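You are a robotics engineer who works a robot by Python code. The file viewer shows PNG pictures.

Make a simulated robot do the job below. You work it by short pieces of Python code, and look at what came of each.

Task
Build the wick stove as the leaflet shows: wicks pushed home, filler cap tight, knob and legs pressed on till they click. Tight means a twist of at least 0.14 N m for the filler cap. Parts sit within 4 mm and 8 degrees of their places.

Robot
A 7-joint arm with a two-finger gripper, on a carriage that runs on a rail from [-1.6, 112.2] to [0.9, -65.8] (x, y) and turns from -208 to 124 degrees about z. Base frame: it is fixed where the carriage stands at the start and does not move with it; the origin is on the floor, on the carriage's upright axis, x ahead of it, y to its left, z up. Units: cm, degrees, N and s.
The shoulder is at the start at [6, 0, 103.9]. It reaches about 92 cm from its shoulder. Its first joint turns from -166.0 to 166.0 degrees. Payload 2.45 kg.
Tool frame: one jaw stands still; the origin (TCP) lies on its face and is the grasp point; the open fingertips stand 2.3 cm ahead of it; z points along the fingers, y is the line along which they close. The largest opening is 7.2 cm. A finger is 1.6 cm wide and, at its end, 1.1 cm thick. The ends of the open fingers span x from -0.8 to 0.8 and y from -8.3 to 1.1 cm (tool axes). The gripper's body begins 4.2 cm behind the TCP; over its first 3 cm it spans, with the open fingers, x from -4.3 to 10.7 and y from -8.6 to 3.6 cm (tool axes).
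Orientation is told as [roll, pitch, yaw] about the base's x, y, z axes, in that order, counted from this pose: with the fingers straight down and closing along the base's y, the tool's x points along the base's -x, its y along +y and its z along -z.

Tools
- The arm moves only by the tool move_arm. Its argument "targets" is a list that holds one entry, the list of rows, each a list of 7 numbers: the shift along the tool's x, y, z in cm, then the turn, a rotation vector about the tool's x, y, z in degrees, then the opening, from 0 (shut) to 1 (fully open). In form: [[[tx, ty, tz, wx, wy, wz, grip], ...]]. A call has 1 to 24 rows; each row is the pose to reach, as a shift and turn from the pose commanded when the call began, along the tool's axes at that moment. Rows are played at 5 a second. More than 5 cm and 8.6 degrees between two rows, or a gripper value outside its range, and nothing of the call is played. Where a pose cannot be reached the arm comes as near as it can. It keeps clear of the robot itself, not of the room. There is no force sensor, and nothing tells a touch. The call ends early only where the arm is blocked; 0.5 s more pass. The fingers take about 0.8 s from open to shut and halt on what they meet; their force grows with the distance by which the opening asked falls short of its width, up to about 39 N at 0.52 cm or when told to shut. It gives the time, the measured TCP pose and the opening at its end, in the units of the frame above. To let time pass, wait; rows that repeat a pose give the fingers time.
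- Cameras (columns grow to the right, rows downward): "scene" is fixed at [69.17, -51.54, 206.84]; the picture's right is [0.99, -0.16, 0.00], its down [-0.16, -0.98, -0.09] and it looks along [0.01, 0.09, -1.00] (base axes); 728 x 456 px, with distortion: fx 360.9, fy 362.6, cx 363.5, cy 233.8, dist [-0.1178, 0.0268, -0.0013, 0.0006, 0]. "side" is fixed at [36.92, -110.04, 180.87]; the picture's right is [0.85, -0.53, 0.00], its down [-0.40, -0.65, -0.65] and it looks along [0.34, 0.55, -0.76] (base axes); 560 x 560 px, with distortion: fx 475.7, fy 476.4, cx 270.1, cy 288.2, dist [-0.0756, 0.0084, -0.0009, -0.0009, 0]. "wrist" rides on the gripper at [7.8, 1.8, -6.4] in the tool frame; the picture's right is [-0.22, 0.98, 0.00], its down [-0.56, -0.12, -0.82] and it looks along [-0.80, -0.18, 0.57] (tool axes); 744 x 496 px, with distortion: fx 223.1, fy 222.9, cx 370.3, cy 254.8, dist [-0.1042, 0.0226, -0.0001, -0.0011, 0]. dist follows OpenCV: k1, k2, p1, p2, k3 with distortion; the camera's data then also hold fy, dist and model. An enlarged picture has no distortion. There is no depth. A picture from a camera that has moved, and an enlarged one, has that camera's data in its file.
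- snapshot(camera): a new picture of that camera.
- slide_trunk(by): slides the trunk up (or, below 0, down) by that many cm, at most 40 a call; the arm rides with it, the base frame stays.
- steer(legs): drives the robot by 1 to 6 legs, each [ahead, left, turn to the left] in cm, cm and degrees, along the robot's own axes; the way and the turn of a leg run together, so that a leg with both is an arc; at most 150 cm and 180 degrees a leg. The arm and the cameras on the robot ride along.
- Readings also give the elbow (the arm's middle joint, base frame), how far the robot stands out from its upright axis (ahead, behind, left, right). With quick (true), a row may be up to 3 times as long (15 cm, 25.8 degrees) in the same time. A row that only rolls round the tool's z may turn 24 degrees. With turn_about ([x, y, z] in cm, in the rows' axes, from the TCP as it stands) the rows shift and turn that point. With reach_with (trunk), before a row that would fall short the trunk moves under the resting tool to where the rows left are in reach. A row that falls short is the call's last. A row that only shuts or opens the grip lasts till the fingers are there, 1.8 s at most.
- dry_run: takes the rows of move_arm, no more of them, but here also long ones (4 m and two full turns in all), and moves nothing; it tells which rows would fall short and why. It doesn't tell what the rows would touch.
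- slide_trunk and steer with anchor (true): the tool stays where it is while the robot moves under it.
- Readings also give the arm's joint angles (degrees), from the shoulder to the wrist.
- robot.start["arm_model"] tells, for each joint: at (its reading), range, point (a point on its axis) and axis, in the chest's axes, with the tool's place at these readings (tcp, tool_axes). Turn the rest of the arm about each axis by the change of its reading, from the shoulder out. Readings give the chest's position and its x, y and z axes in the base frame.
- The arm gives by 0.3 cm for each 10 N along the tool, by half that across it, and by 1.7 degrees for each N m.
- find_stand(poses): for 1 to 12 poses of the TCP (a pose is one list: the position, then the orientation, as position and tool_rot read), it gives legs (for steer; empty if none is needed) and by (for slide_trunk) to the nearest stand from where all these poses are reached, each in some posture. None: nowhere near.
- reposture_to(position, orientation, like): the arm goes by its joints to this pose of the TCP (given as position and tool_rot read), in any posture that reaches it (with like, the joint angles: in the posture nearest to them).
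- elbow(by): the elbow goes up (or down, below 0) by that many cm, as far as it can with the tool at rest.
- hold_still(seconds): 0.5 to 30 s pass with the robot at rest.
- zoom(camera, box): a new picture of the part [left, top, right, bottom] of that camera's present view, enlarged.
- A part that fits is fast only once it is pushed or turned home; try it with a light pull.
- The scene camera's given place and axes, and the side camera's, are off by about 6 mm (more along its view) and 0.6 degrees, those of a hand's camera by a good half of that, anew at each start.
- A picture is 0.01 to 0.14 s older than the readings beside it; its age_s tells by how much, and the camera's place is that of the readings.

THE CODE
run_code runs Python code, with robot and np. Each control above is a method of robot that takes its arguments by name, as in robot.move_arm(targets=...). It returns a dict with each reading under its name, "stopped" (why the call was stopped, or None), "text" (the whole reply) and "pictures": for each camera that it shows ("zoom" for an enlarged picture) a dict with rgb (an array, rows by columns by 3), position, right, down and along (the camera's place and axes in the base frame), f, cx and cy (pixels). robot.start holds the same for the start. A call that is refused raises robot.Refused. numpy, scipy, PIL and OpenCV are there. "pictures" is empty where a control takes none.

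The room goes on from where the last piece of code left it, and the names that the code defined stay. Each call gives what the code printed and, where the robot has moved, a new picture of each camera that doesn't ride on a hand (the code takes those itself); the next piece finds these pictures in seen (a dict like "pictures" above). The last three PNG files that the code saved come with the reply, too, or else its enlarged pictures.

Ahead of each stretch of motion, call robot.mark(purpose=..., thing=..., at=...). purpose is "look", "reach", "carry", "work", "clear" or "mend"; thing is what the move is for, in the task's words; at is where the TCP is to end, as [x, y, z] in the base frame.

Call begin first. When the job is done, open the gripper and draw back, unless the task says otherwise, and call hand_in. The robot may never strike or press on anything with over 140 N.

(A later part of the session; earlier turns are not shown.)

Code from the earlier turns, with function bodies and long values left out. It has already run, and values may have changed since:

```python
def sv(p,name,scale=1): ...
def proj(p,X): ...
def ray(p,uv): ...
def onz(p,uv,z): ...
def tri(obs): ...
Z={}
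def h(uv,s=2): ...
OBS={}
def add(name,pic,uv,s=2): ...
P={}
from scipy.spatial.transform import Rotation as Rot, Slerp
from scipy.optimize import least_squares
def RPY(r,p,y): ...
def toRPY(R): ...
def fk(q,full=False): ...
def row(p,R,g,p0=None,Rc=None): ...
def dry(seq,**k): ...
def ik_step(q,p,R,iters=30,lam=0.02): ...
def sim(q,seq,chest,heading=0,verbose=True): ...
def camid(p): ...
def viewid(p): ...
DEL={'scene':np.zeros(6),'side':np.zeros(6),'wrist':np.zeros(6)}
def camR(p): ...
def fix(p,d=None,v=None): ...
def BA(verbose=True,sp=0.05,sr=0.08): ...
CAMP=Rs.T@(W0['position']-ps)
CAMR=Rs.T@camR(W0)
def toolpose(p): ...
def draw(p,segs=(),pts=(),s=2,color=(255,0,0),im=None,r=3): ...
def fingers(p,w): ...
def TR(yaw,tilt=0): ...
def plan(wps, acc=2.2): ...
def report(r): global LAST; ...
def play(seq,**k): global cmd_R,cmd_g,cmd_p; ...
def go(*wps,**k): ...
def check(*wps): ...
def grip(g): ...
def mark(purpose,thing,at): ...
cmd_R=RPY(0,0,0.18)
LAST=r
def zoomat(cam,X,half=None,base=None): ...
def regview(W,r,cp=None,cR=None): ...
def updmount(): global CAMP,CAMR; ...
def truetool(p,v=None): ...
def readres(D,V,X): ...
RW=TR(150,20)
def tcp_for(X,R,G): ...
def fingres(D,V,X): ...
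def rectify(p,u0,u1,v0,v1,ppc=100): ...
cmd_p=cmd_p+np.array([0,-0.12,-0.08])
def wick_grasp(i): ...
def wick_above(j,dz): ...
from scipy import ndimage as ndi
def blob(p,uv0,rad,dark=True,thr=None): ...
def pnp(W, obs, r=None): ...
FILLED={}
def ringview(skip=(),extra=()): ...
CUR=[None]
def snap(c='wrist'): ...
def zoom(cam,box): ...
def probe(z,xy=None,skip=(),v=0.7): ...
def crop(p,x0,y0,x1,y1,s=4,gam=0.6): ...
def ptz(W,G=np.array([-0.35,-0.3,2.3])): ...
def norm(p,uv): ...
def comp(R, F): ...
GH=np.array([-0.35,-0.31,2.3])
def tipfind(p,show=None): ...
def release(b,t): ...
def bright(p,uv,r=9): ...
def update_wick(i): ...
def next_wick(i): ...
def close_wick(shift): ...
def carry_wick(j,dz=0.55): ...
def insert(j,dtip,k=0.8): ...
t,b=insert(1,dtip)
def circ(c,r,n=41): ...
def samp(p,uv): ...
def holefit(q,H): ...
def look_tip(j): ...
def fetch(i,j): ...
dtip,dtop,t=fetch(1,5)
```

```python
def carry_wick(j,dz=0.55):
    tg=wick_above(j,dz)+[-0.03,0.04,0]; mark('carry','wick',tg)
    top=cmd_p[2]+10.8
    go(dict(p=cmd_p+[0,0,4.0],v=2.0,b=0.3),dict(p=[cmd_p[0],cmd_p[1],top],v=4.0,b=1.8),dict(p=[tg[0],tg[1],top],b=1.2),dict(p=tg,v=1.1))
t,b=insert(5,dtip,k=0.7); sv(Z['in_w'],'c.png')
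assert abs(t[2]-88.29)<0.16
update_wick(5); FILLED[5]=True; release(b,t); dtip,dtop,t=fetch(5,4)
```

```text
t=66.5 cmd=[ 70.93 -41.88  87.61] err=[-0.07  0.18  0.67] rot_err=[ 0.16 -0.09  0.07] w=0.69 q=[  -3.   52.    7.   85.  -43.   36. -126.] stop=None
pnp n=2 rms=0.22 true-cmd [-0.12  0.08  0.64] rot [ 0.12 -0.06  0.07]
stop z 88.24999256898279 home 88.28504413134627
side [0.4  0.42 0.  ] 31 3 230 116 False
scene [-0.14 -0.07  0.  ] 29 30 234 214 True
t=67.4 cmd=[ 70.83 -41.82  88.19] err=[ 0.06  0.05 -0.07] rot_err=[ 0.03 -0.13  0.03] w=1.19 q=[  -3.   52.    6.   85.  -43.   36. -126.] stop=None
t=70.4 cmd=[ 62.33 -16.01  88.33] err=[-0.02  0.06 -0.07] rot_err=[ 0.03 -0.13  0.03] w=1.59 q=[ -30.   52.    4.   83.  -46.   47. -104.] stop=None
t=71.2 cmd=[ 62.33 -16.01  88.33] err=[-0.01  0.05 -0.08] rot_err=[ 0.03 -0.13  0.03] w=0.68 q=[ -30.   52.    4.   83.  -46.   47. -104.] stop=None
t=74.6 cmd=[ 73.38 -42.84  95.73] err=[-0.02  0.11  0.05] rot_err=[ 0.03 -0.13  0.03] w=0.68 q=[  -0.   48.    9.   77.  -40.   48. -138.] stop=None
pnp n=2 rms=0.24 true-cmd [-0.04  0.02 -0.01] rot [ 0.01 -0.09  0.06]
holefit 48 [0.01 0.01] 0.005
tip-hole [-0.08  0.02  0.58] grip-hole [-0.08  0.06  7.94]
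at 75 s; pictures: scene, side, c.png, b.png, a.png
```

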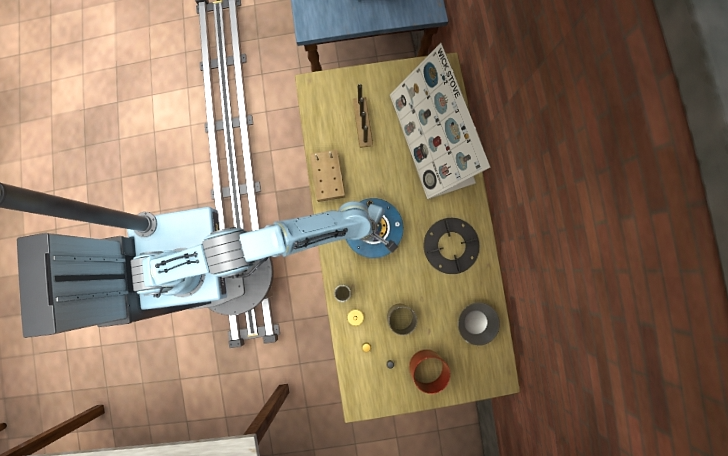

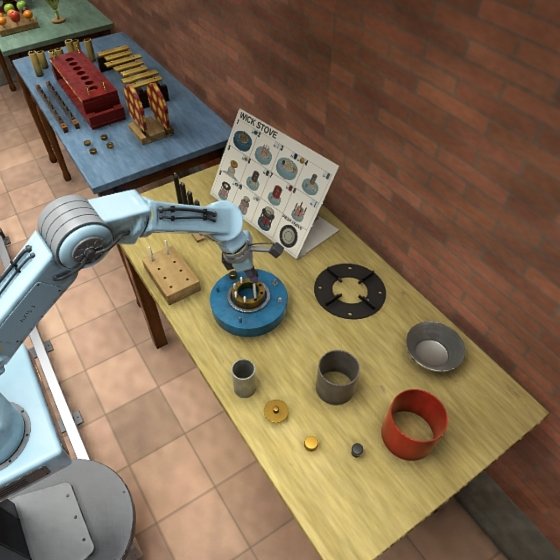

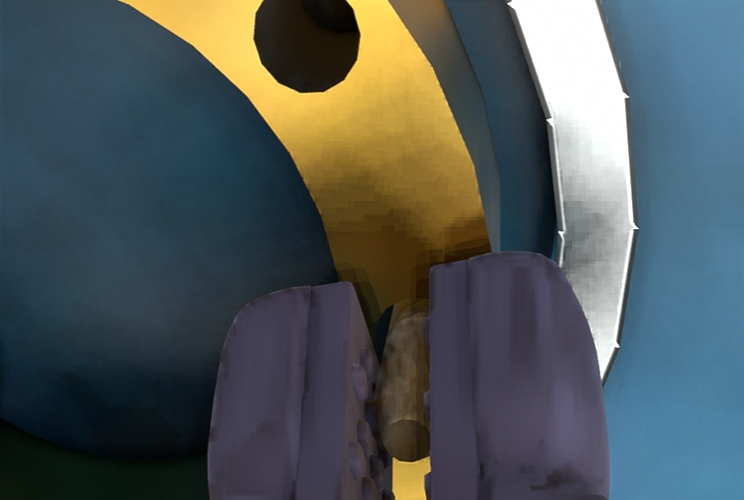

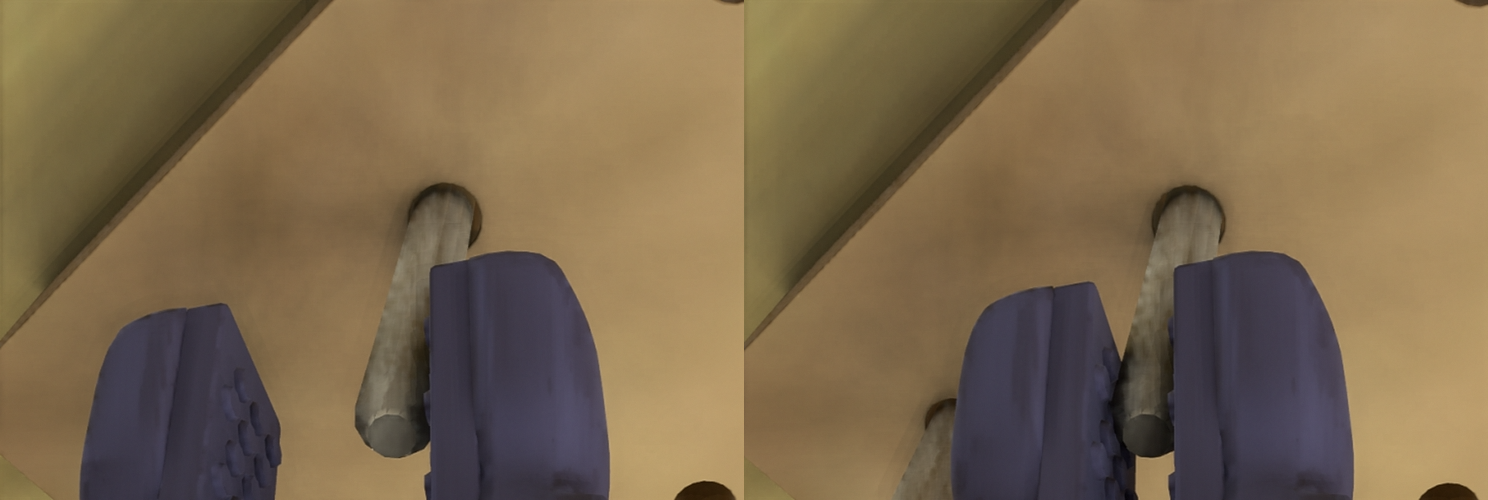

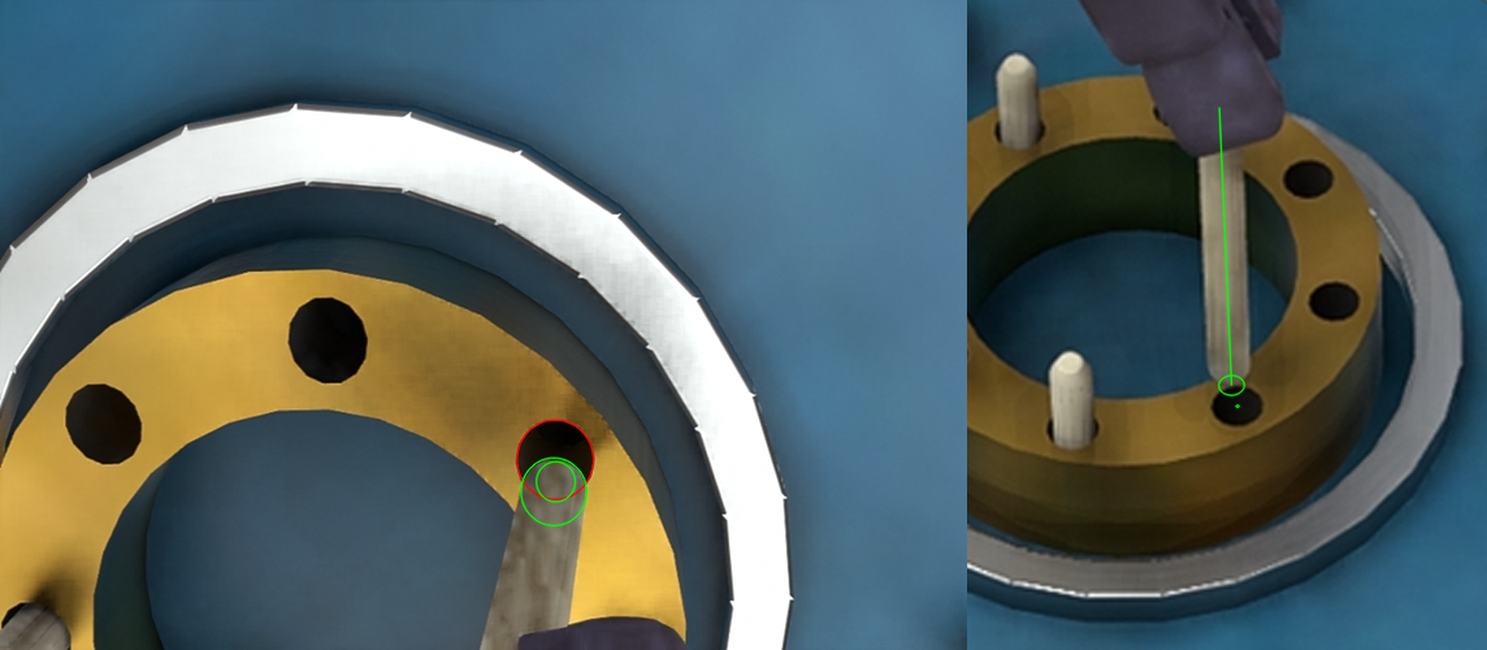

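```python
t,b=insert(4,dtip,k=0.8); sv(Z['in_w'],'c.png')
assert abs(t[2]-88.29)<0.2
update_wick(0); FILLED[4]=True; release(b,t); dtip,dtop,t=fetch(0,3)
```

```text
t=76.5 cmd=[ 73.54 -42.92  87.61] err=[0.03 0.11 0.52] rot_err=[ 0.03 -0.13  0.03] w=0.68 q=[  -1.   55.    7.   78.  -41.   40. -132.] stop=None
pnp n=1 rms=0.09 true-cmd [-0.08  0.1   0.55] rot [ 0.01 -0.12  0.04]
stop z 88.16067753549851 home 88.28440660398034
side [0.57 0.34 0.  ] 28 4 223 179 False
scene [-0.1   0.02  0.  ] 26 30 221 211 True
t=77.4 cmd=[ 73.43 -42.86  88.1 ] err=[0.12 0.04 0.04] rot_err=[0. 0. 0.] w=1.2 q=[  -1.   55.    7.   78.  -41.   40. -132.] stop=None
t=80.8 cmd=[ 57.23 -12.13  88.33] err=[ 0.02 -0.02 -0.12] rot_err=[-0.  -0.   0.1] w=1.59 q=[-38.  50.   2.  88. -44.  45. -98.] stop=None
t=81.6 cmd=[ 57.23 -12.13  88.33] err=[ 0.03 -0.02 -0.1 ] rot_err=[ 0.08 -0.05  0.13] w=0.7 q=[-38.  50.   2.  88. -44.  45. -98.] stop=None
t=85.2 cmd=[ 75.91 -41.78  95.74] err=[-0.05  0.13 -0.07] rot_err=[-0.  -0.   0.1] w=0.7 q=[  -2.   52.    8.   68.  -39.   53. -143.] stop=None
pnp n=1 rms=0.11 true-cmd [-0.07 -0.02 -0.04] rot [ 0.01 -0.05  0.1 ]
holefit 50 [0.01 0.  ] 0.006
tip-hole [-0.11  0.03  0.55] grip-hole [-0.11  0.02  7.91]
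at 85 s; pictures: scene, side, c.png, b.png, a.png
```

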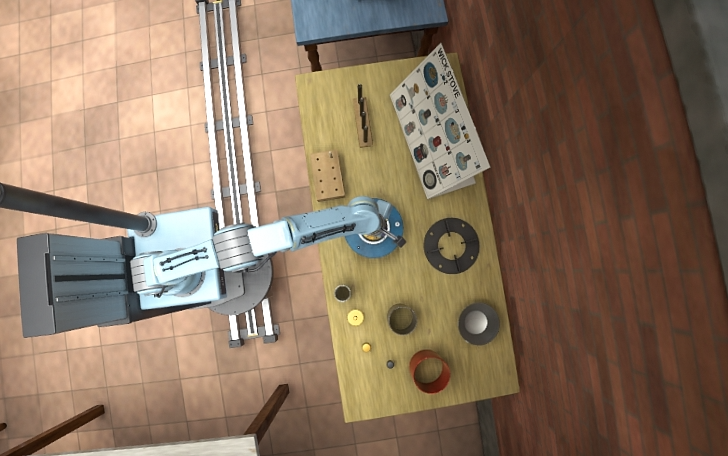

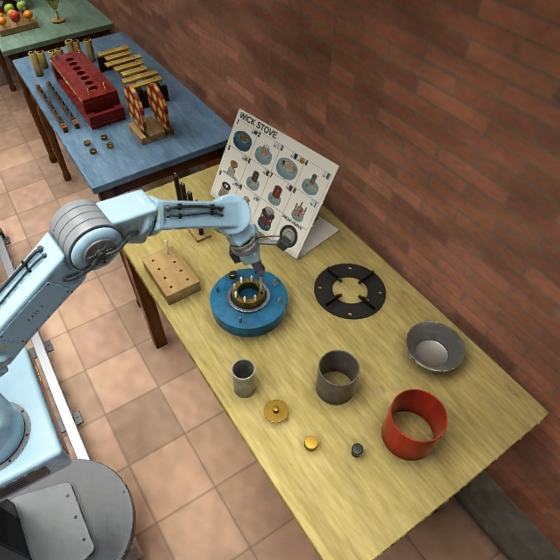

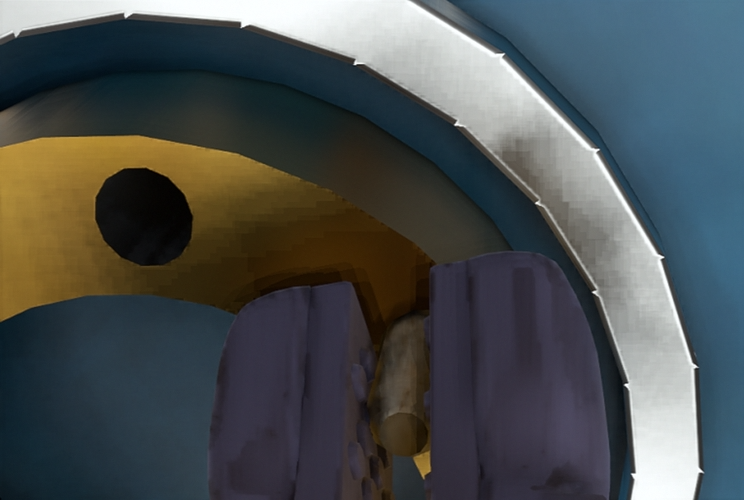

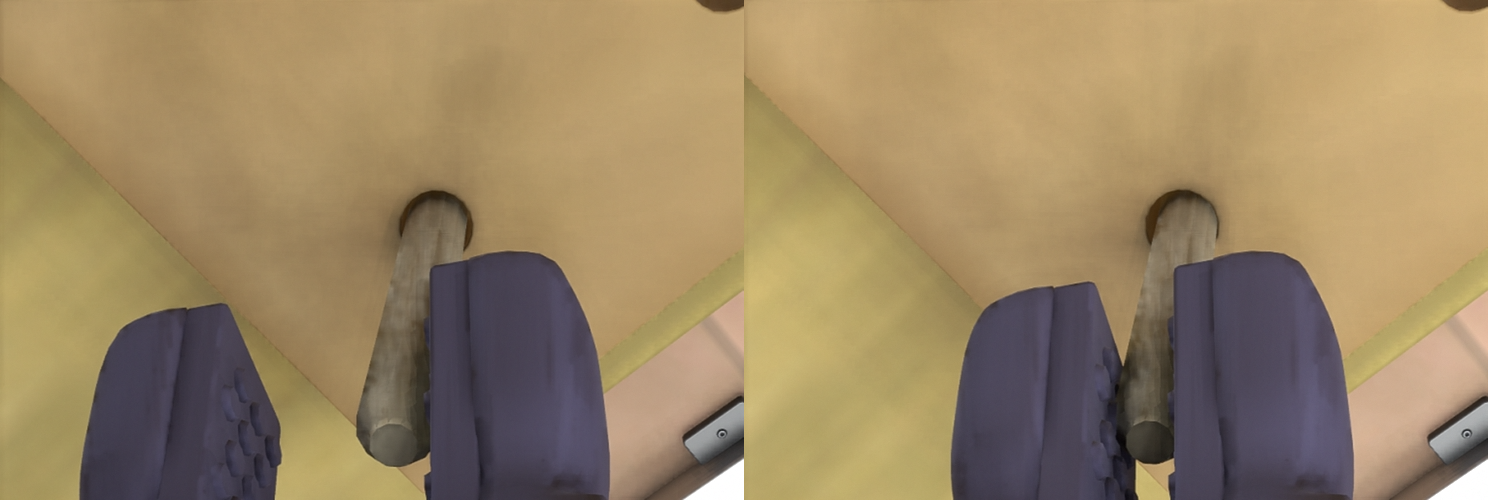

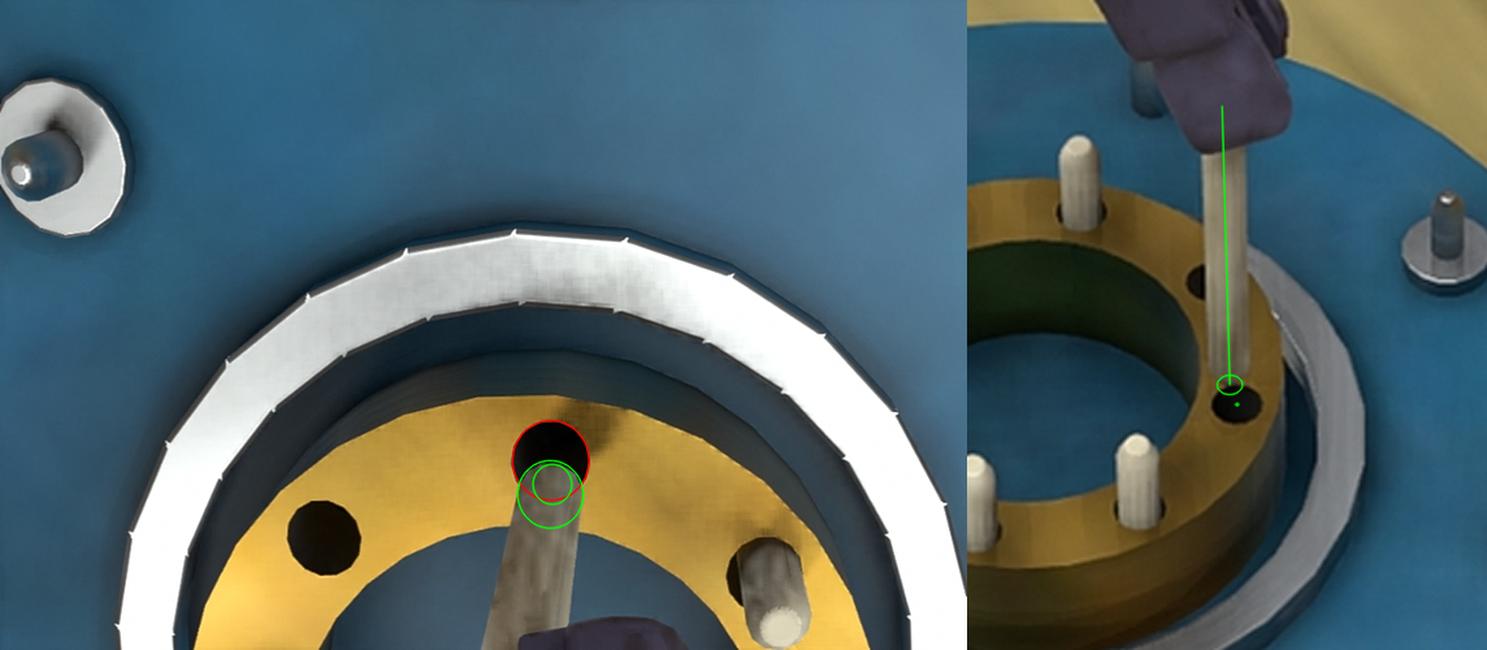

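```python
W6=CUR[0]; regview(W6,LAST,cmd_p.copy(),cmd_R.copy())
Z['w6_sp']=zoomat('wrist',P['spindle']-[0,0,0.7],base=W6); Z['w6_all']=zoomat('wrist',[P[k] for k in ['spindle','stud0','stud1','stud2','stud3','neck']],base=W6); Z['w6_st']=zoomat('wrist',P['stud2']-[0,0,0.7],base=W6); Z['w6_ring']=Z['lt_w']
t,b=insert(3,dtip,k=0.8); sv(Z['in_w'],'c.png')
assert abs(t[2]-88.29)<0.22
update_wick(4); FILLED[3]=True; release(b,t); dtip,dtop,t=fetch(4,2)
```

```text
t=86.9 cmd=[ 76.09 -41.87  87.61] err=[0.03 0.07 0.5 ] rot_err=[ 0.08 -0.05  0.03] w=0.7 q=[  -3.   58.    6.   70.  -39.   45. -137.] stop=None
pnp n=1 rms=0.10 true-cmd [-0.05  0.08  0.59] rot [ 0.1  -0.12  0.07]
stop z 88.20111554881656 home 88.28525261965761
side [-0.02  0.77  0.  ] 35 6 214 143 False
scene [-0.06 -0.07  0.  ] 29 28 216 212 True
t=87.8 cmd=[ 75.99 -41.81  88.14] err=[-0.06  0.15 -0.06] rot_err=[-0.02 -0.22  0.03] w=1.21 q=[  -3.   58.    6.   70.  -39.   44. -136.] stop=None
t=91.1 cmd=[ 62.25 -12.03  88.34] err=[ 0.13 -0.14  0.04] rot_err=[0.1  0.17 0.  ] w=1.54 q=[ -35.   55.    1.   77.  -42.   51. -108.] stop=None
t=91.8 cmd=[ 62.25 -12.03  88.34] err=[ 0.13 -0.13  0.05] rot_err=[0.18 0.13 0.03] w=0.67 q=[ -35.   55.    1.   77.  -42.   51. -108.] stop=None
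t=95.2 cmd=[ 76.96 -39.23  95.74] err=[-0.01  0.14 -0.01] rot_err=[ 0.11 -0.18  0.07] w=0.67 q=[  -6.   54.    5.   64.  -37.   56. -143.] stop=None
pnp n=0 rms=0.00 true-cmd [ 0.02  0.09 -0.06] rot [ 0.08 -0.21  0.06]
holefit 50 [0.11 0.06] 0.008
tip-hole [-0.12  0.14  0.53] grip-hole [-0.1   0.07  7.89]
at 95 s; pictures: scene, side, c.png, b.png, a.png
```

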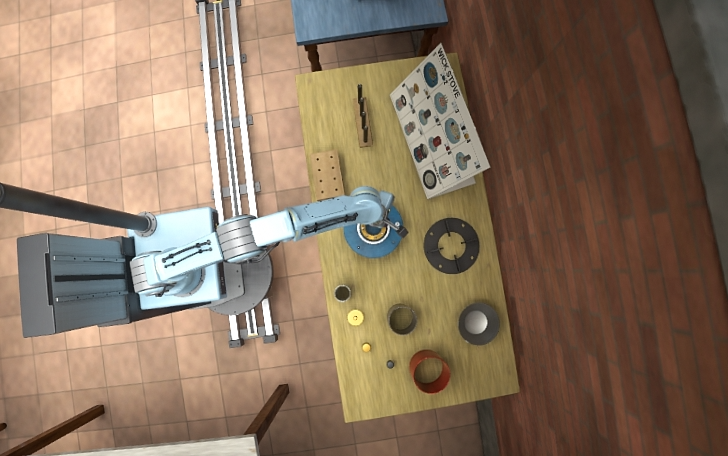

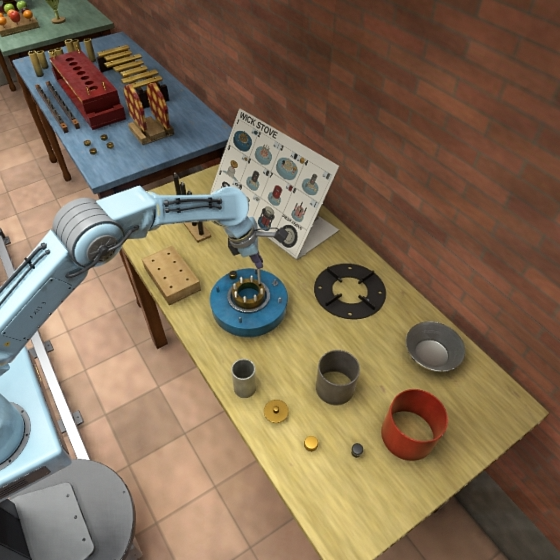

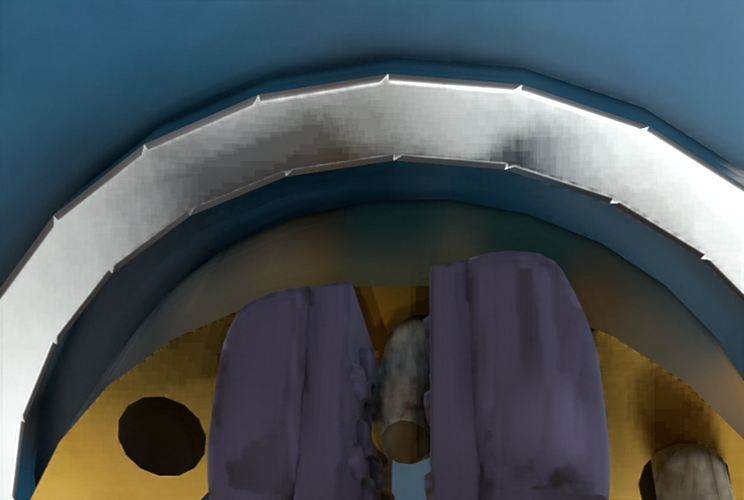

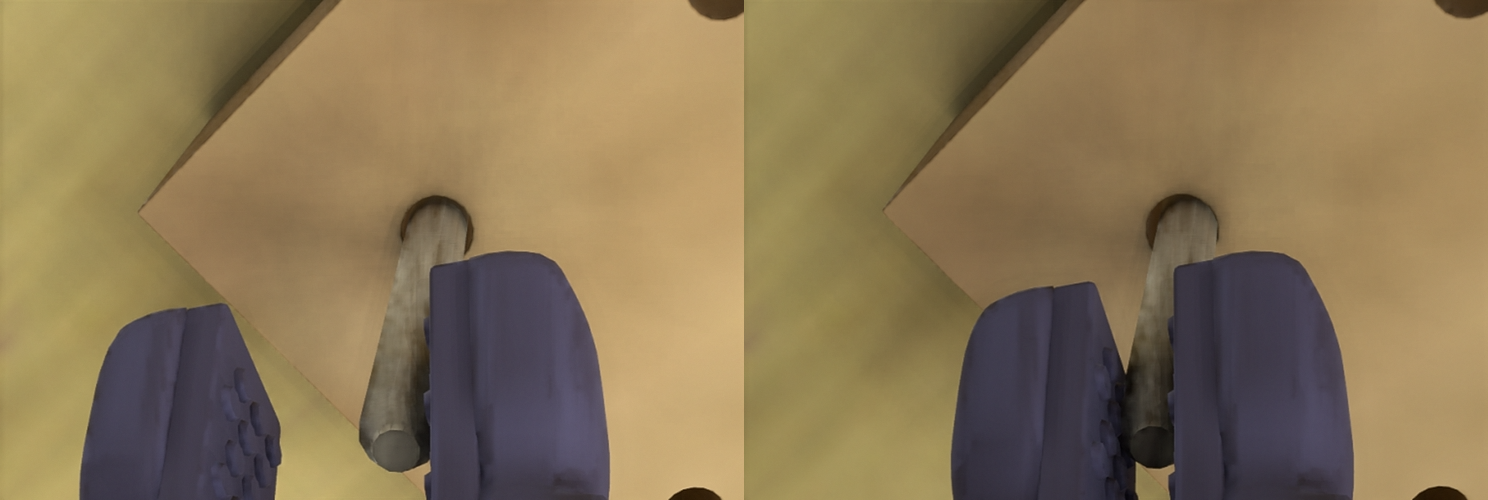

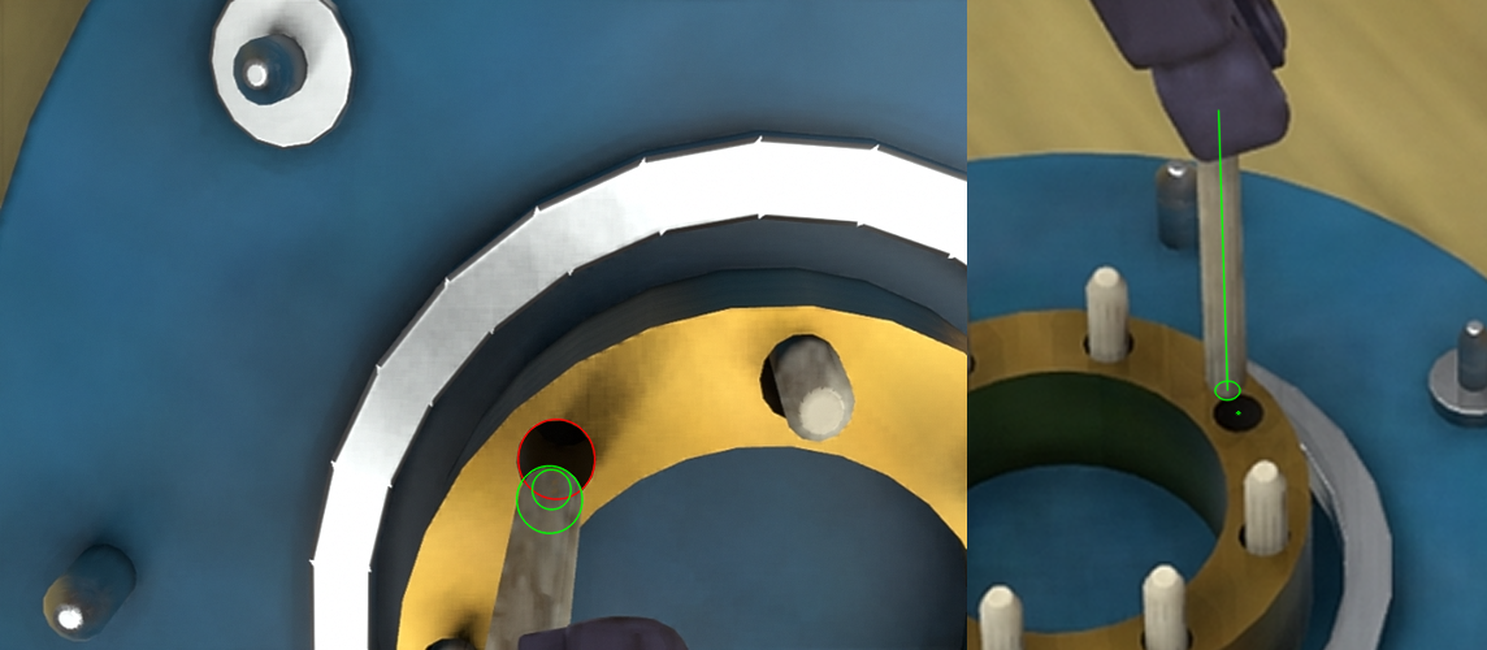

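```python
W7=CUR[0]; regview(W7,LAST,cmd_p.copy(),cmd_R.copy()); Z['w7_ring']=Z['lt_w']; H7=holefit(fix(Z['w7_ring']),P['hole2']); H7uv=proj(fix(Z['w7_ring']),H7)[0]
Z['w7_all']=zoomat('wrist',[P[k] for k in ['spindle','stud1','stud2','neck']],base=W7)
t,b=insert(2,dtip,k=0.85)
W8=CUR[0]; regview(W8,LAST,cmd_p.copy(),cmd_R.copy()); Z['w8_sp']=zoomat('wrist',[P['spindle']-[0,0,0.7],P['stud1']],base=W8)
pts=[P[k] for k in ['spindle','stud0','stud1','stud2','stud3','neck']]
sv(draw(fix(Z['w6_all']),pts=pts,r=2),'a.png'); sv(draw(fix(Z['w7_all']),pts=pts,r=2),'b.png'); sv(draw(fix(Z['w8_sp']),pts=pts,r=2),'c.png')
```

```text
holefit 50 [0.11 0.06] 0.008
t=97.1 cmd=[ 77.15 -39.39  87.61] err=[0.07 0.25 0.64] rot_err=[ 0.03 -0.13  0.03] w=0.67 q=[  -6.   60.    5.   65.  -37.   48. -138.] stop=None
pnp n=0 rms=0.00 true-cmd [0.08 0.19 0.68] rot [ 0.08 -0.15  0.03]
stop z 88.28380739066924 home 88.28613879222644
at 97 s; pictures: scene, side, a.png, b.png, c.png
```

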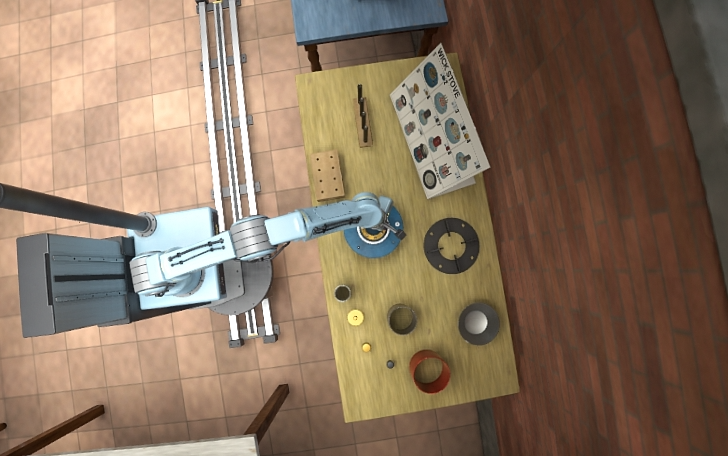

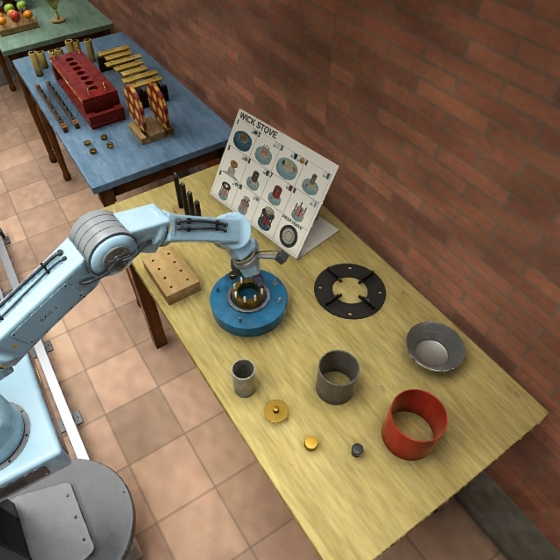

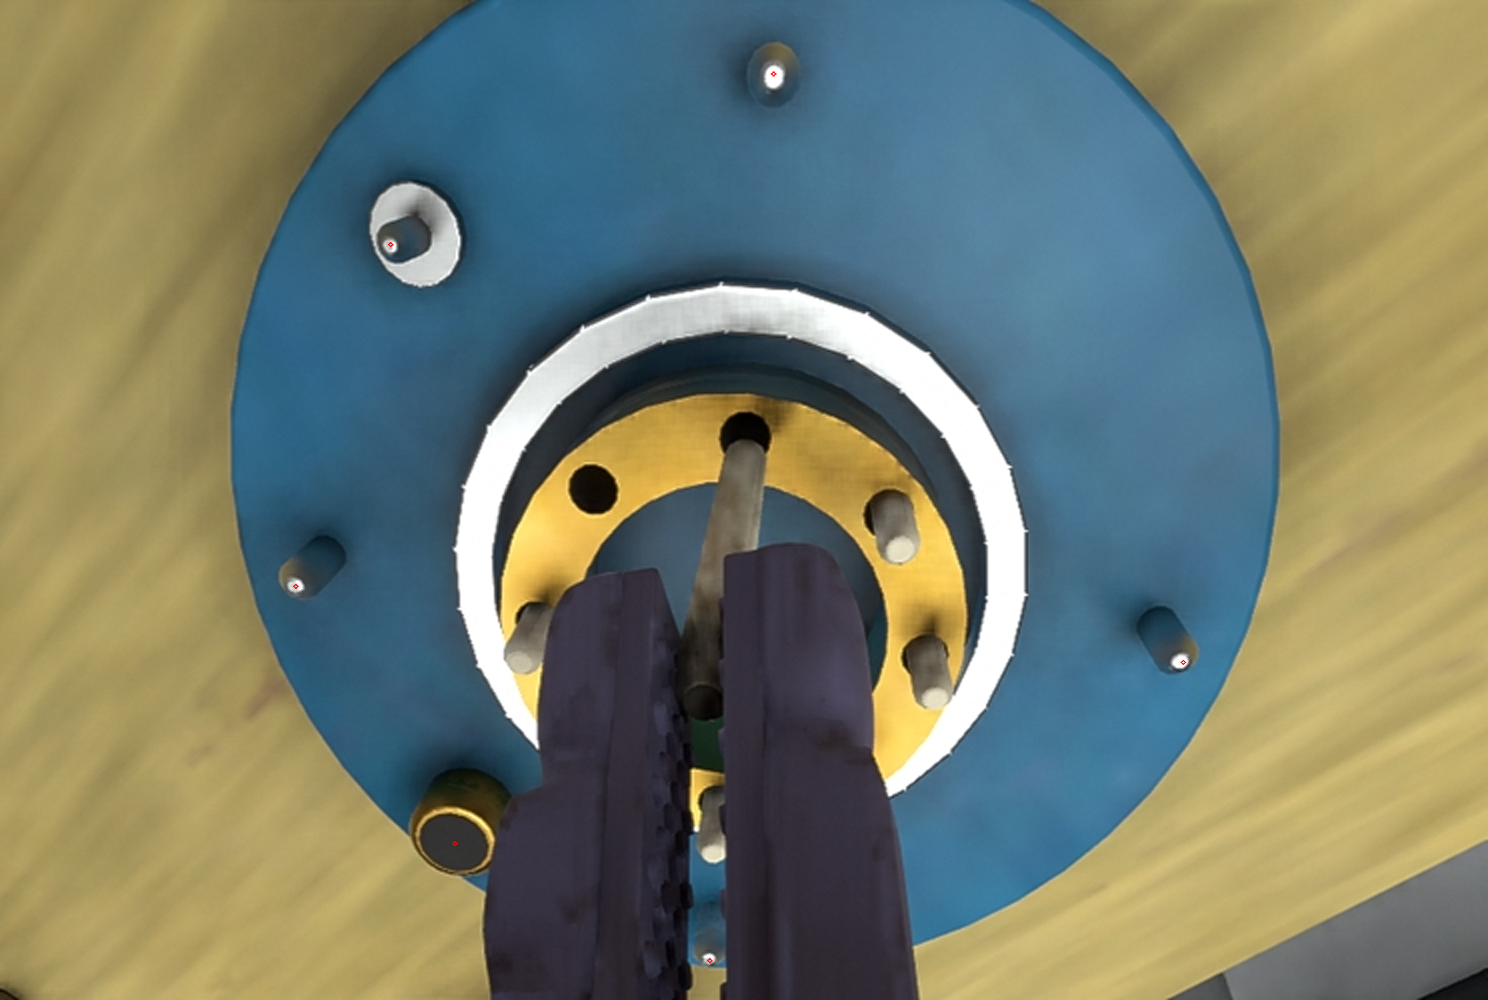

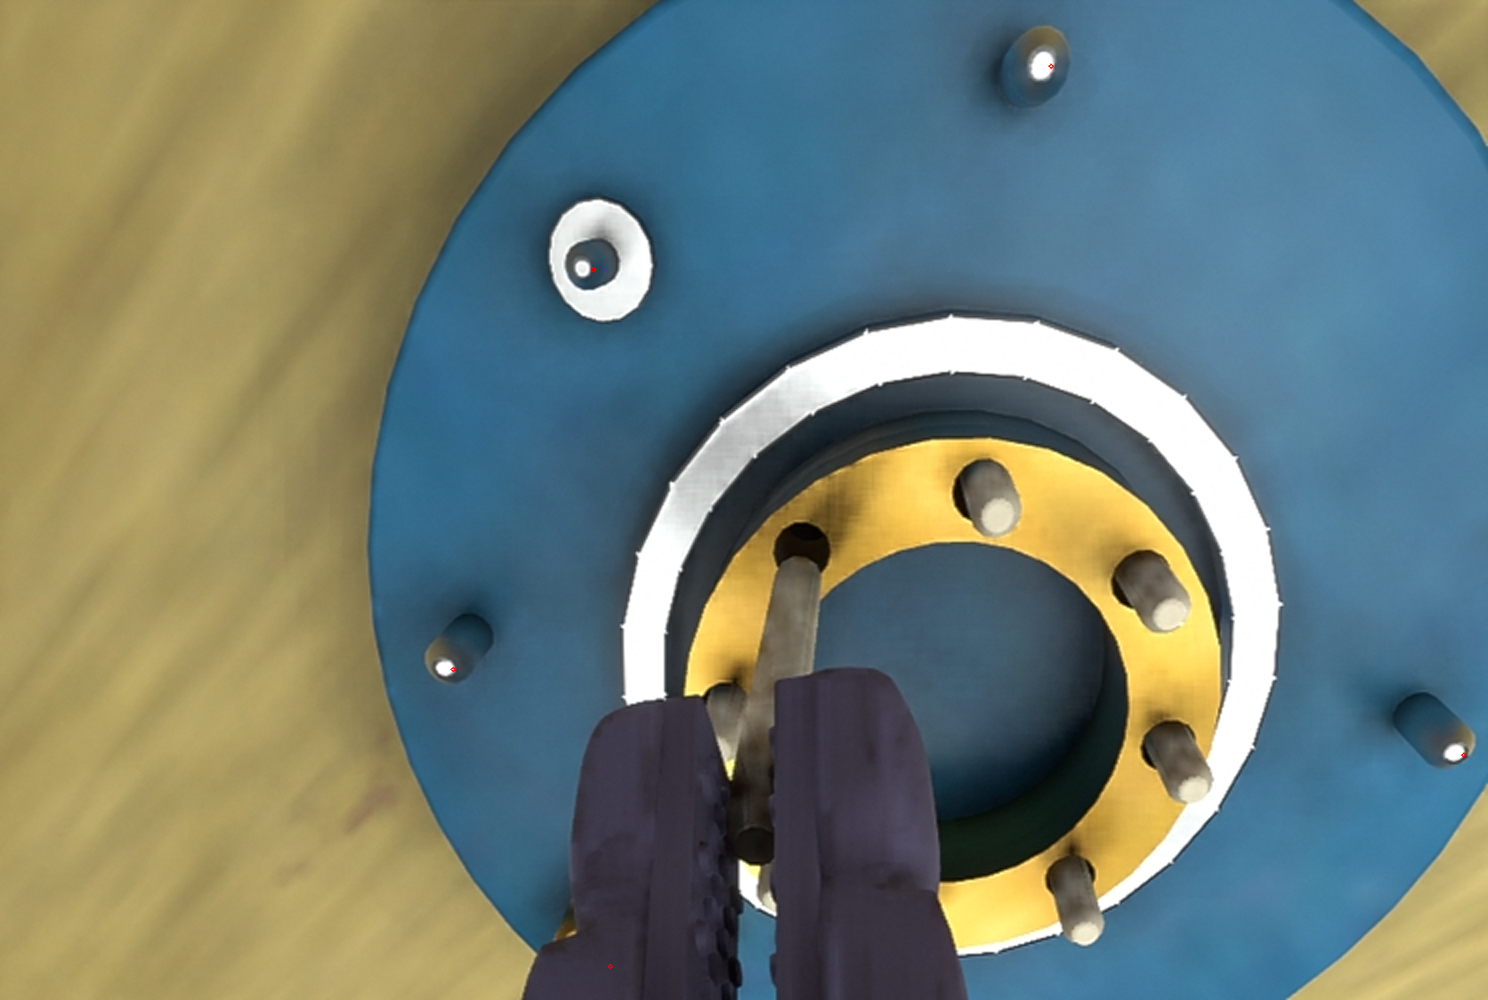

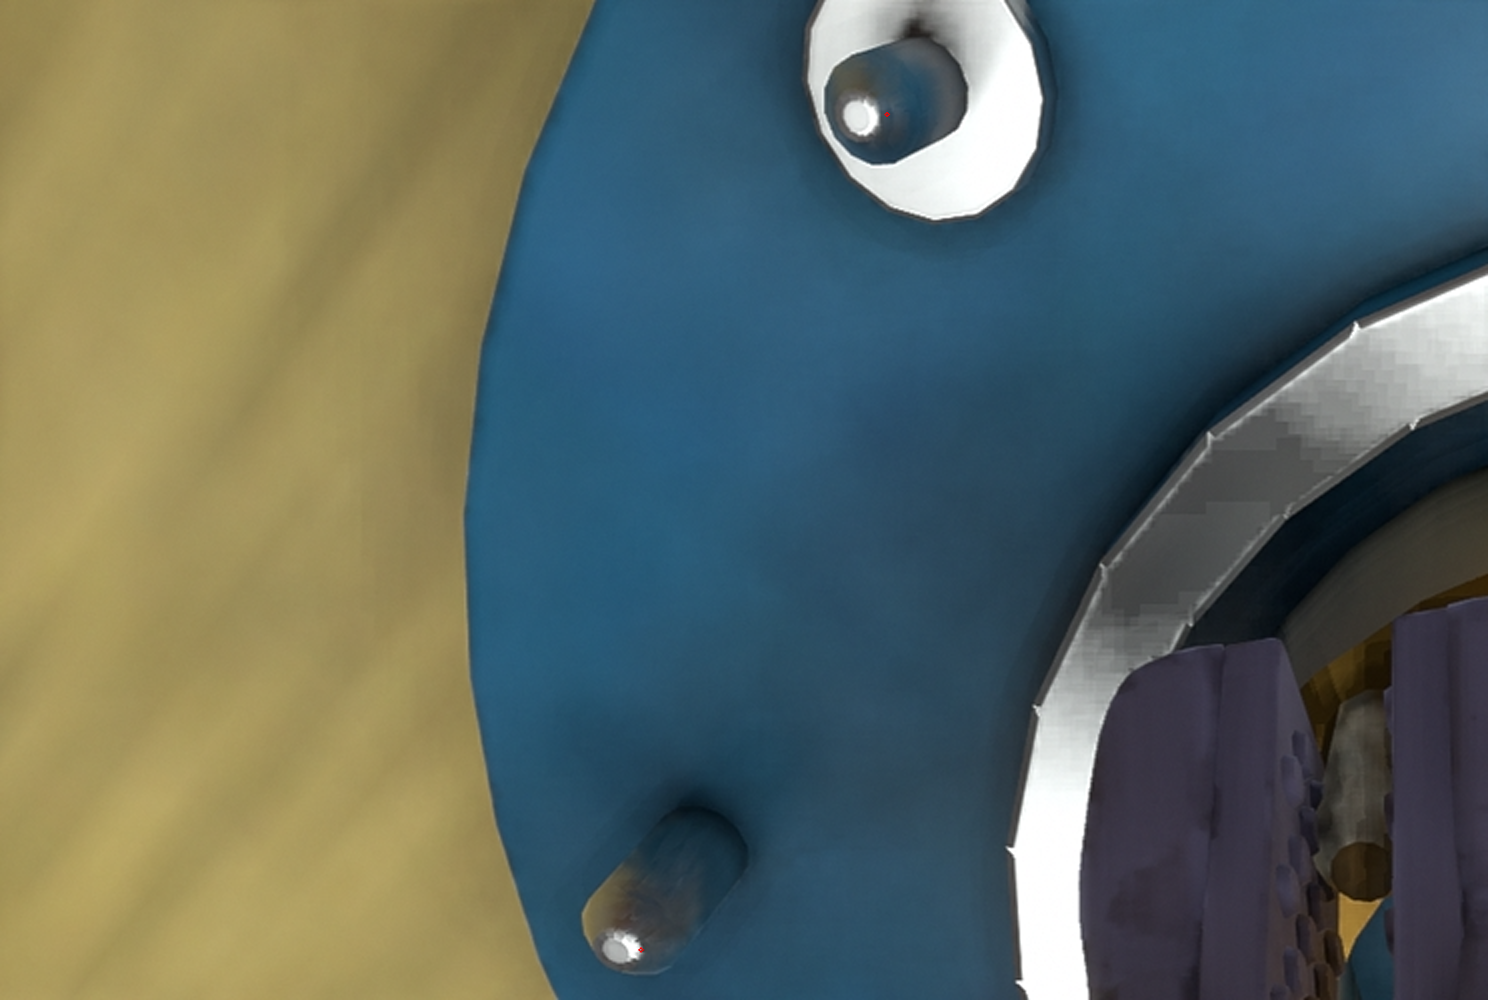

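```python
for n,uv in [('stud2',(773,76)),('spindle',(390,245)),('stud1',(295,586)),('stud3',(1180,661)),('stud0',(708,959)),('neck',(453,841)),('hole2',(593,489))]: add(n,Z['w6_all'],uv)
for n,uv in [('stud2',(1042,65)),('spindle',(582,268)),('stud1',(444,667)),('stud3',(1455,752))]: add(n,Z['w7_all'],uv)
OBS['hole2'].append((Z['w7_ring'],H7uv))
for n,uv in [('spindle',(858,117)),('stud1',(617,950))]: add(n,Z['w8_sp'],uv)
updmount(); SDV,sdc=BA(sp=0.09,sr=0.11,verbose=False); print(DEL)
HOLES=[P[f'hole{i}'] for i in range(8)]; C0=np.mean(HOLES,0); print('centre',C0,np.mean([P[f'stud{i}'] for i in range(4)],0))
for n in ['spindle','neck','stud0','stud1','stud2','stud3','knob','cap','tube1','spr','sprd','tube2','tube3','gh0','gh1','gh2','gh3','leg0','leg1','leg2','leg3','blk2b']: print(n,P[n],np.linalg.norm(P[n][:2]-C0[:2]).round(2))
def edgepts(q,c,r,win=5,n=90,arc=None,sign=0,minG=4):
    a=np.linspace(0,2*np.pi,n,endpoint=False) if arc is None else np.radians(np.linspace(arc[0],arc[1],n))
    d=np.stack([np.cos(a),np.sin(a),0*a],1); X=np.array(c)+r*d
    uv=proj(q,X); tn=proj(q,X+0.01*np.stack([-np.sin(a),np.cos(a),0*a],1))-uv; nr=np.stack([tn[:,1],-tn[:,0]],1); nr/=np.linalg.norm(nr,axis=1,keepdims=True)
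    nr*=np.sign(np.sum(nr*(proj(q,X+0.01*d)-uv),1))[:,None]
    H,W=q['rgb'].shape[:2]; s=np.arange(-win-1,win+1.01,0.25); out=[]
    for u,m in zip(uv,nr):
        pp=u+s[:,None]*m
        if pp.min()<1 or pp[:,0].max()>W-2 or pp[:,1].max()>H-2: continue
        c_=ndi.gaussian_filter1d(samp(q,pp),2,axis=0); g=np.gradient(c_,axis=0)*4
        G=np.linalg.norm(g,axis=1) if sign==0 else sign*g.sum(1)/1.7
        k=np.argmax(G[4:-4])+4
        if G[k]>minG: out.append(u+s[k]*m)
    return np.array(out)
def fitcirc(specs,c,r,free='xyzr',wins=(7,3),verbose=True):
    # specs: list of (pic, arc, sign)
    x=np.r_[c,r].astype(float); idx=['xyzr'.index(k) for k in free]
    for win in wins:
        data=[]
        for sp in specs:
            q=fix(sp[0]); e=edgepts(q,x[:3],x[3],win,arc=sp[1] if len(sp)>1 else None,sign=sp[2] if len(sp)>2 else 0)
            if len(e): data.append((q,ray(q,e)))
        def f(y):
            xx=x.copy(); xx[idx]=y; out=[]
            for q,d in data:
                X=q['position']+d*((xx[2]-q['position'][2])/d[:,2])[:,None]; out.append(np.linalg.norm(X[:,:2]-xx[:2],axis=1)-xx[3])
            return np.concatenate(out)
        s=least_squares(f,x[idx],loss='cauchy',f_scale=0.025); x[idx]=s.x
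    if verbose: print('circle',x,'n',len(s.fun),'mad',np.median(abs(s.fun)).round(3))
    return x
G={}
TK=[(Z['side_tank'],),(Z['scene_tank'],),(Z['w6_all'],),(Z['w7_all'],),(Z['w4_b'],)]
G['steel_o']=fitcirc(TK,[C0[0],C0[1],83.7],5.55); G['steel_i']=fitcirc(TK,[C0[0],C0[1],83.7],4.8)
G['brass_o']=fitcirc(TK,C0,4.25); G['brass_i']=fitcirc(TK,C0,2.85); G['tank']=fitcirc(TK,[C0[0],C0[1],82.9],10.2)
G['collar']=fitcirc(TK+[(Z['w8_sp'],)],P['spindle']-[0,0,1.5],0.77)
G['tube1']=fitcirc([(Z['side_small'],None,-1),(Z['scene_small'],None,-1),(Z['w2_c'],None,-1),(Z['w0_b'],None,-1)],P['tube1'],2.65,wins=(4,2))
G['tube1_i']=fitcirc([(Z['side_small'],None,1),(Z['scene_small'],None,1),(Z['w2_c'],None,1),(Z['w0_b'],None,1)],P['tube1'],2.4,wins=(4,2))
G['tube2']=fitcirc([(Z['side_tubes'],None,-1),(Z['scene_small'],None,-1),(Z['w1_a'],None,-1),(Z['w0_b'],None,-1)],P['tube2'],4.65,wins=(4,2))
G['tube2_i']=fitcirc([(Z['side_tubes'],None,1),(Z['scene_small'],None,1),(Z['w1_a'],None,1),(Z['w0_b'],None,1)],P['tube2'],4.4,wins=(4,2))
G['tube3']=fitcirc([(Z['side_tubes'],),(Z['scene_small2'],),(Z['w0_b'],)],P['tube3'],5.85,wins=(5,2))
G['pan']=fitcirc([(Z['side_tubes'],),(Z['scene_pan'],),(Z['w1_a'],),(Z['w0_b'],)],[105,-77.3,82.9],7.1,wins=(9,5,2))
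G['panb']=fitcirc([(Z['side_tubes'],),(Z['scene_pan'],)],[105,-77.3,79.6],4.1,wins=(9,5,2))
G['grate']=fitcirc([(Z['side_grate'],),(Z['scene_grate'],),(Z['w2_b'],)],np.mean([P[f'gh{i}'] for i in range(4)],0),10.2,wins=(9,5,2))
G['sprd']=fitcirc([(Z['side_small'],),(Z['scene_small'],),(Z['w2_c'],),(Z['w0_b'],)],P['sprd'],2.9,wins=(6,2))
```

```text
{'scene': array([-0.33,  0.32, -0.35,  0.16, -0.08, -1.08]), 'side': array([-0.22, -0.08, -0.72, -0.05,  0.1 ,  0.41]), 'wrist': array([-0.22,  0.1 ,  0.37, -0.01,  0.28, -0.25])}
centre [ 73.99 -39.17  85.48] [ 73.99 -39.16  84.72]
spindle [ 82.37 -39.15  84.79] 8.37
neck [ 73.98 -30.77  84.49] 8.4
stud0 [ 67.97 -33.18  84.72] 8.49
stud1 [ 79.97 -33.13  84.72] 8.5
stud2 [ 80.01 -45.14  84.72] 8.48
stud3 [ 68.01 -45.2   84.72] 8.49
knob [ 73.36 -86.85  80.44] 47.69
cap [ 65.92 -79.99  79.76] 41.61
tube1 [ 60.66 -59.71  86.95] 24.5
spr [ 63.52 -69.19  80.32] 31.8
sprd [ 63.53 -69.23  78.98] 31.83
tube2 [ 79.12 -71.28  87.38] 32.52
tube3 [ 85.93 -90.16  88.34] 52.37
gh0 [ 94.61 -43.68  78.38] 21.11
gh1 [106.56 -42.32  78.38] 32.71
gh2 [107.98 -54.23  78.38] 37.17
gh3 [ 96.02 -55.61  78.38] 27.49
leg0 [75.84  8.3  92.79] 47.5
leg1 [75.81  3.3  92.79] 42.51
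leg2 [75.8  -1.7  92.79] 37.51
leg3 [75.78 -6.69 92.79] 32.52
blk2b [ 65.92 -26.15  78.01] 15.32
circle [ 73.99 -39.15  83.62   5.62] n 400 mad 0.014
circle [ 73.99 -39.16  83.66   4.9 ] n 379 mad 0.014
circle [ 73.99 -39.16  85.47   4.29] n 404 mad 0.009
circle [ 73.99 -39.16  85.47   2.88] n 411 mad 0.005
circle [ 73.99 -39.15  82.86  10.36] n 320 mad 0.014
circle [ 82.39 -39.12  83.33   0.77] n 423 mad 0.009
circle [ 60.65 -59.69  86.94   2.68] n 360 mad 0.013
circle [ 60.65 -59.68  86.98   2.46] n 360 mad 0.016
circle [ 79.11 -71.26  87.44   4.64] n 314 mad 0.016
circle [ 79.12 -71.25  87.5    4.44] n 360 mad 0.024
circle [ 86.07 -90.08  88.4    5.96] n 270 mad 0.041
circle [105.67 -77.19  82.49   7.28] n 360 mad 0.068
circle [105.67 -77.15  78.51   4.18] n 179 mad 0.03
circle [101.28 -48.97  78.4   10.18] n 265 mad 0.016
circle [ 63.51 -69.2   79.12   2.87] n 356 mad 0.019
at 97 s; pictures: none, as the robot has not moved
```

```python
TZ=78.02; C0=np.array([73.99,-39.16,85.47])
def box(x0,x1,y0,y1,z0,z1):
    c=np.array([[x,y,z] for x in (x0,x1) for y in (y0,y1) for z in (z0,z1)])
    E=[(0,1),(2,3),(4,5),(6,7),(0,2),(1,3),(4,6),(5,7),(0,4),(1,5),(2,6),(3,7)]
    return [np.linspace(c[a],c[b],max(2,int(np.linalg.norm(c[a]-c[b])/0.4)+1)) for a,b in E]
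def cyl(a,b,r,n=4):
    a=np.array(a,float); b=np.array(b,float); d=(b-a)/np.linalg.norm(b-a); u=np.cross(d,[0.3,0.5,0.8]); u/=np.linalg.norm(u); v=np.cross(d,u)
    t=np.linspace(0,2*np.pi,41); return [c+r*(np.outer(np.cos(t),u)+np.outer(np.sin(t),v)) for c in np.linspace(a,b,n)]
def hand_model(w):
    M={}
    M['fixed']=box(-.8,.8,0,1.15,0.4,2.3)+box(-.9,.9,0,1.5,-4.2,0.4)
    M['moving']=box(-.8,.8,-w-1.15,-w,0.4,2.3)+box(-.9,.9,-w-1.5,-w,-4.2,0.4)
    M['body']=box(-2.2,2.2,-8.6,2.6,-8.2,-4.2)
    M['motor']=box(-4.3,-2.2,-1.4,1.4,-8.2,-4.8)
    M['flange']=cyl([0,0,-8.2],[0,0,-11.2],3.7,3)
    cc=CAMP+CAMR@[0,0,-1.4]; M['cam']=[s@CAMR.T+cc for s in box(-1.3,1.3,-1.3,1.3,-1.3,1.3)]
    return M
def arm_model(q,chest,heading=0):
    p,R,pts,axs=fk(q,True); Rh=Rot.from_euler('z',heading,degrees=True).as_matrix()
    pts=pts@Rh.T+chest; axs=axs@Rh.T; Wc=pts[5]; M={}
    M['w7']=cyl(Wc+axs[6]*1,Wc+axs[6]*7,3.7,4)
    M['w6']=cyl(Wc-axs[5]*10.5,Wc-axs[5]*1.5,4.3,5)
    M['fore']=cyl(Wc-axs[5]*7.5,pts[4],4.6,10)
    M['elbow']=cyl(pts[4],pts[3],5.2,4)+cyl(pts[3]-axs[3]*6,pts[3]+axs[3]*6,5.8,5)
    M['upper']=cyl(pts[3],pts[1],5.6,14)
    return M
CHEST=np.array([0.68,-45.58,103.95]); HEAD=0.18
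t,R=truetool(W8); q=np.array(LAST['joint angles']); print(LAST['chest position'],LAST['trunk travel left (down, up)'])
hs=[s@R.T+t for v in hand_model(0.67).values() for s in v]; AMd=arm_model(q,CHEST,HEAD)
Z['m_s']=zoom('side',[185,195,310,320]); Z['m_c']=zoom('scene',[290,175,430,263])
for k,f in [('m_s','a'),('m_c','b')]:
    im=draw(fix(Z[k]),segs=hs); im=draw(fix(Z[k]),segs=AMd['w7'][::3]+AMd['w6'][::2]+AMd['fore'][::3],im=im,color=(0,255,0)); sv(im,f+'.png')
Z['m_a']=zoom('side',[0,150,300,450]); sv(draw(fix(Z['m_a']),segs=[s for v in AMd.values() for s in v],color=(0,255,0)),'c.png')
```

```text
[0.68, -45.64, 103.98] [-52.2, 6.8]
at 97 s; pictures: a.png, b.png, c.png
```

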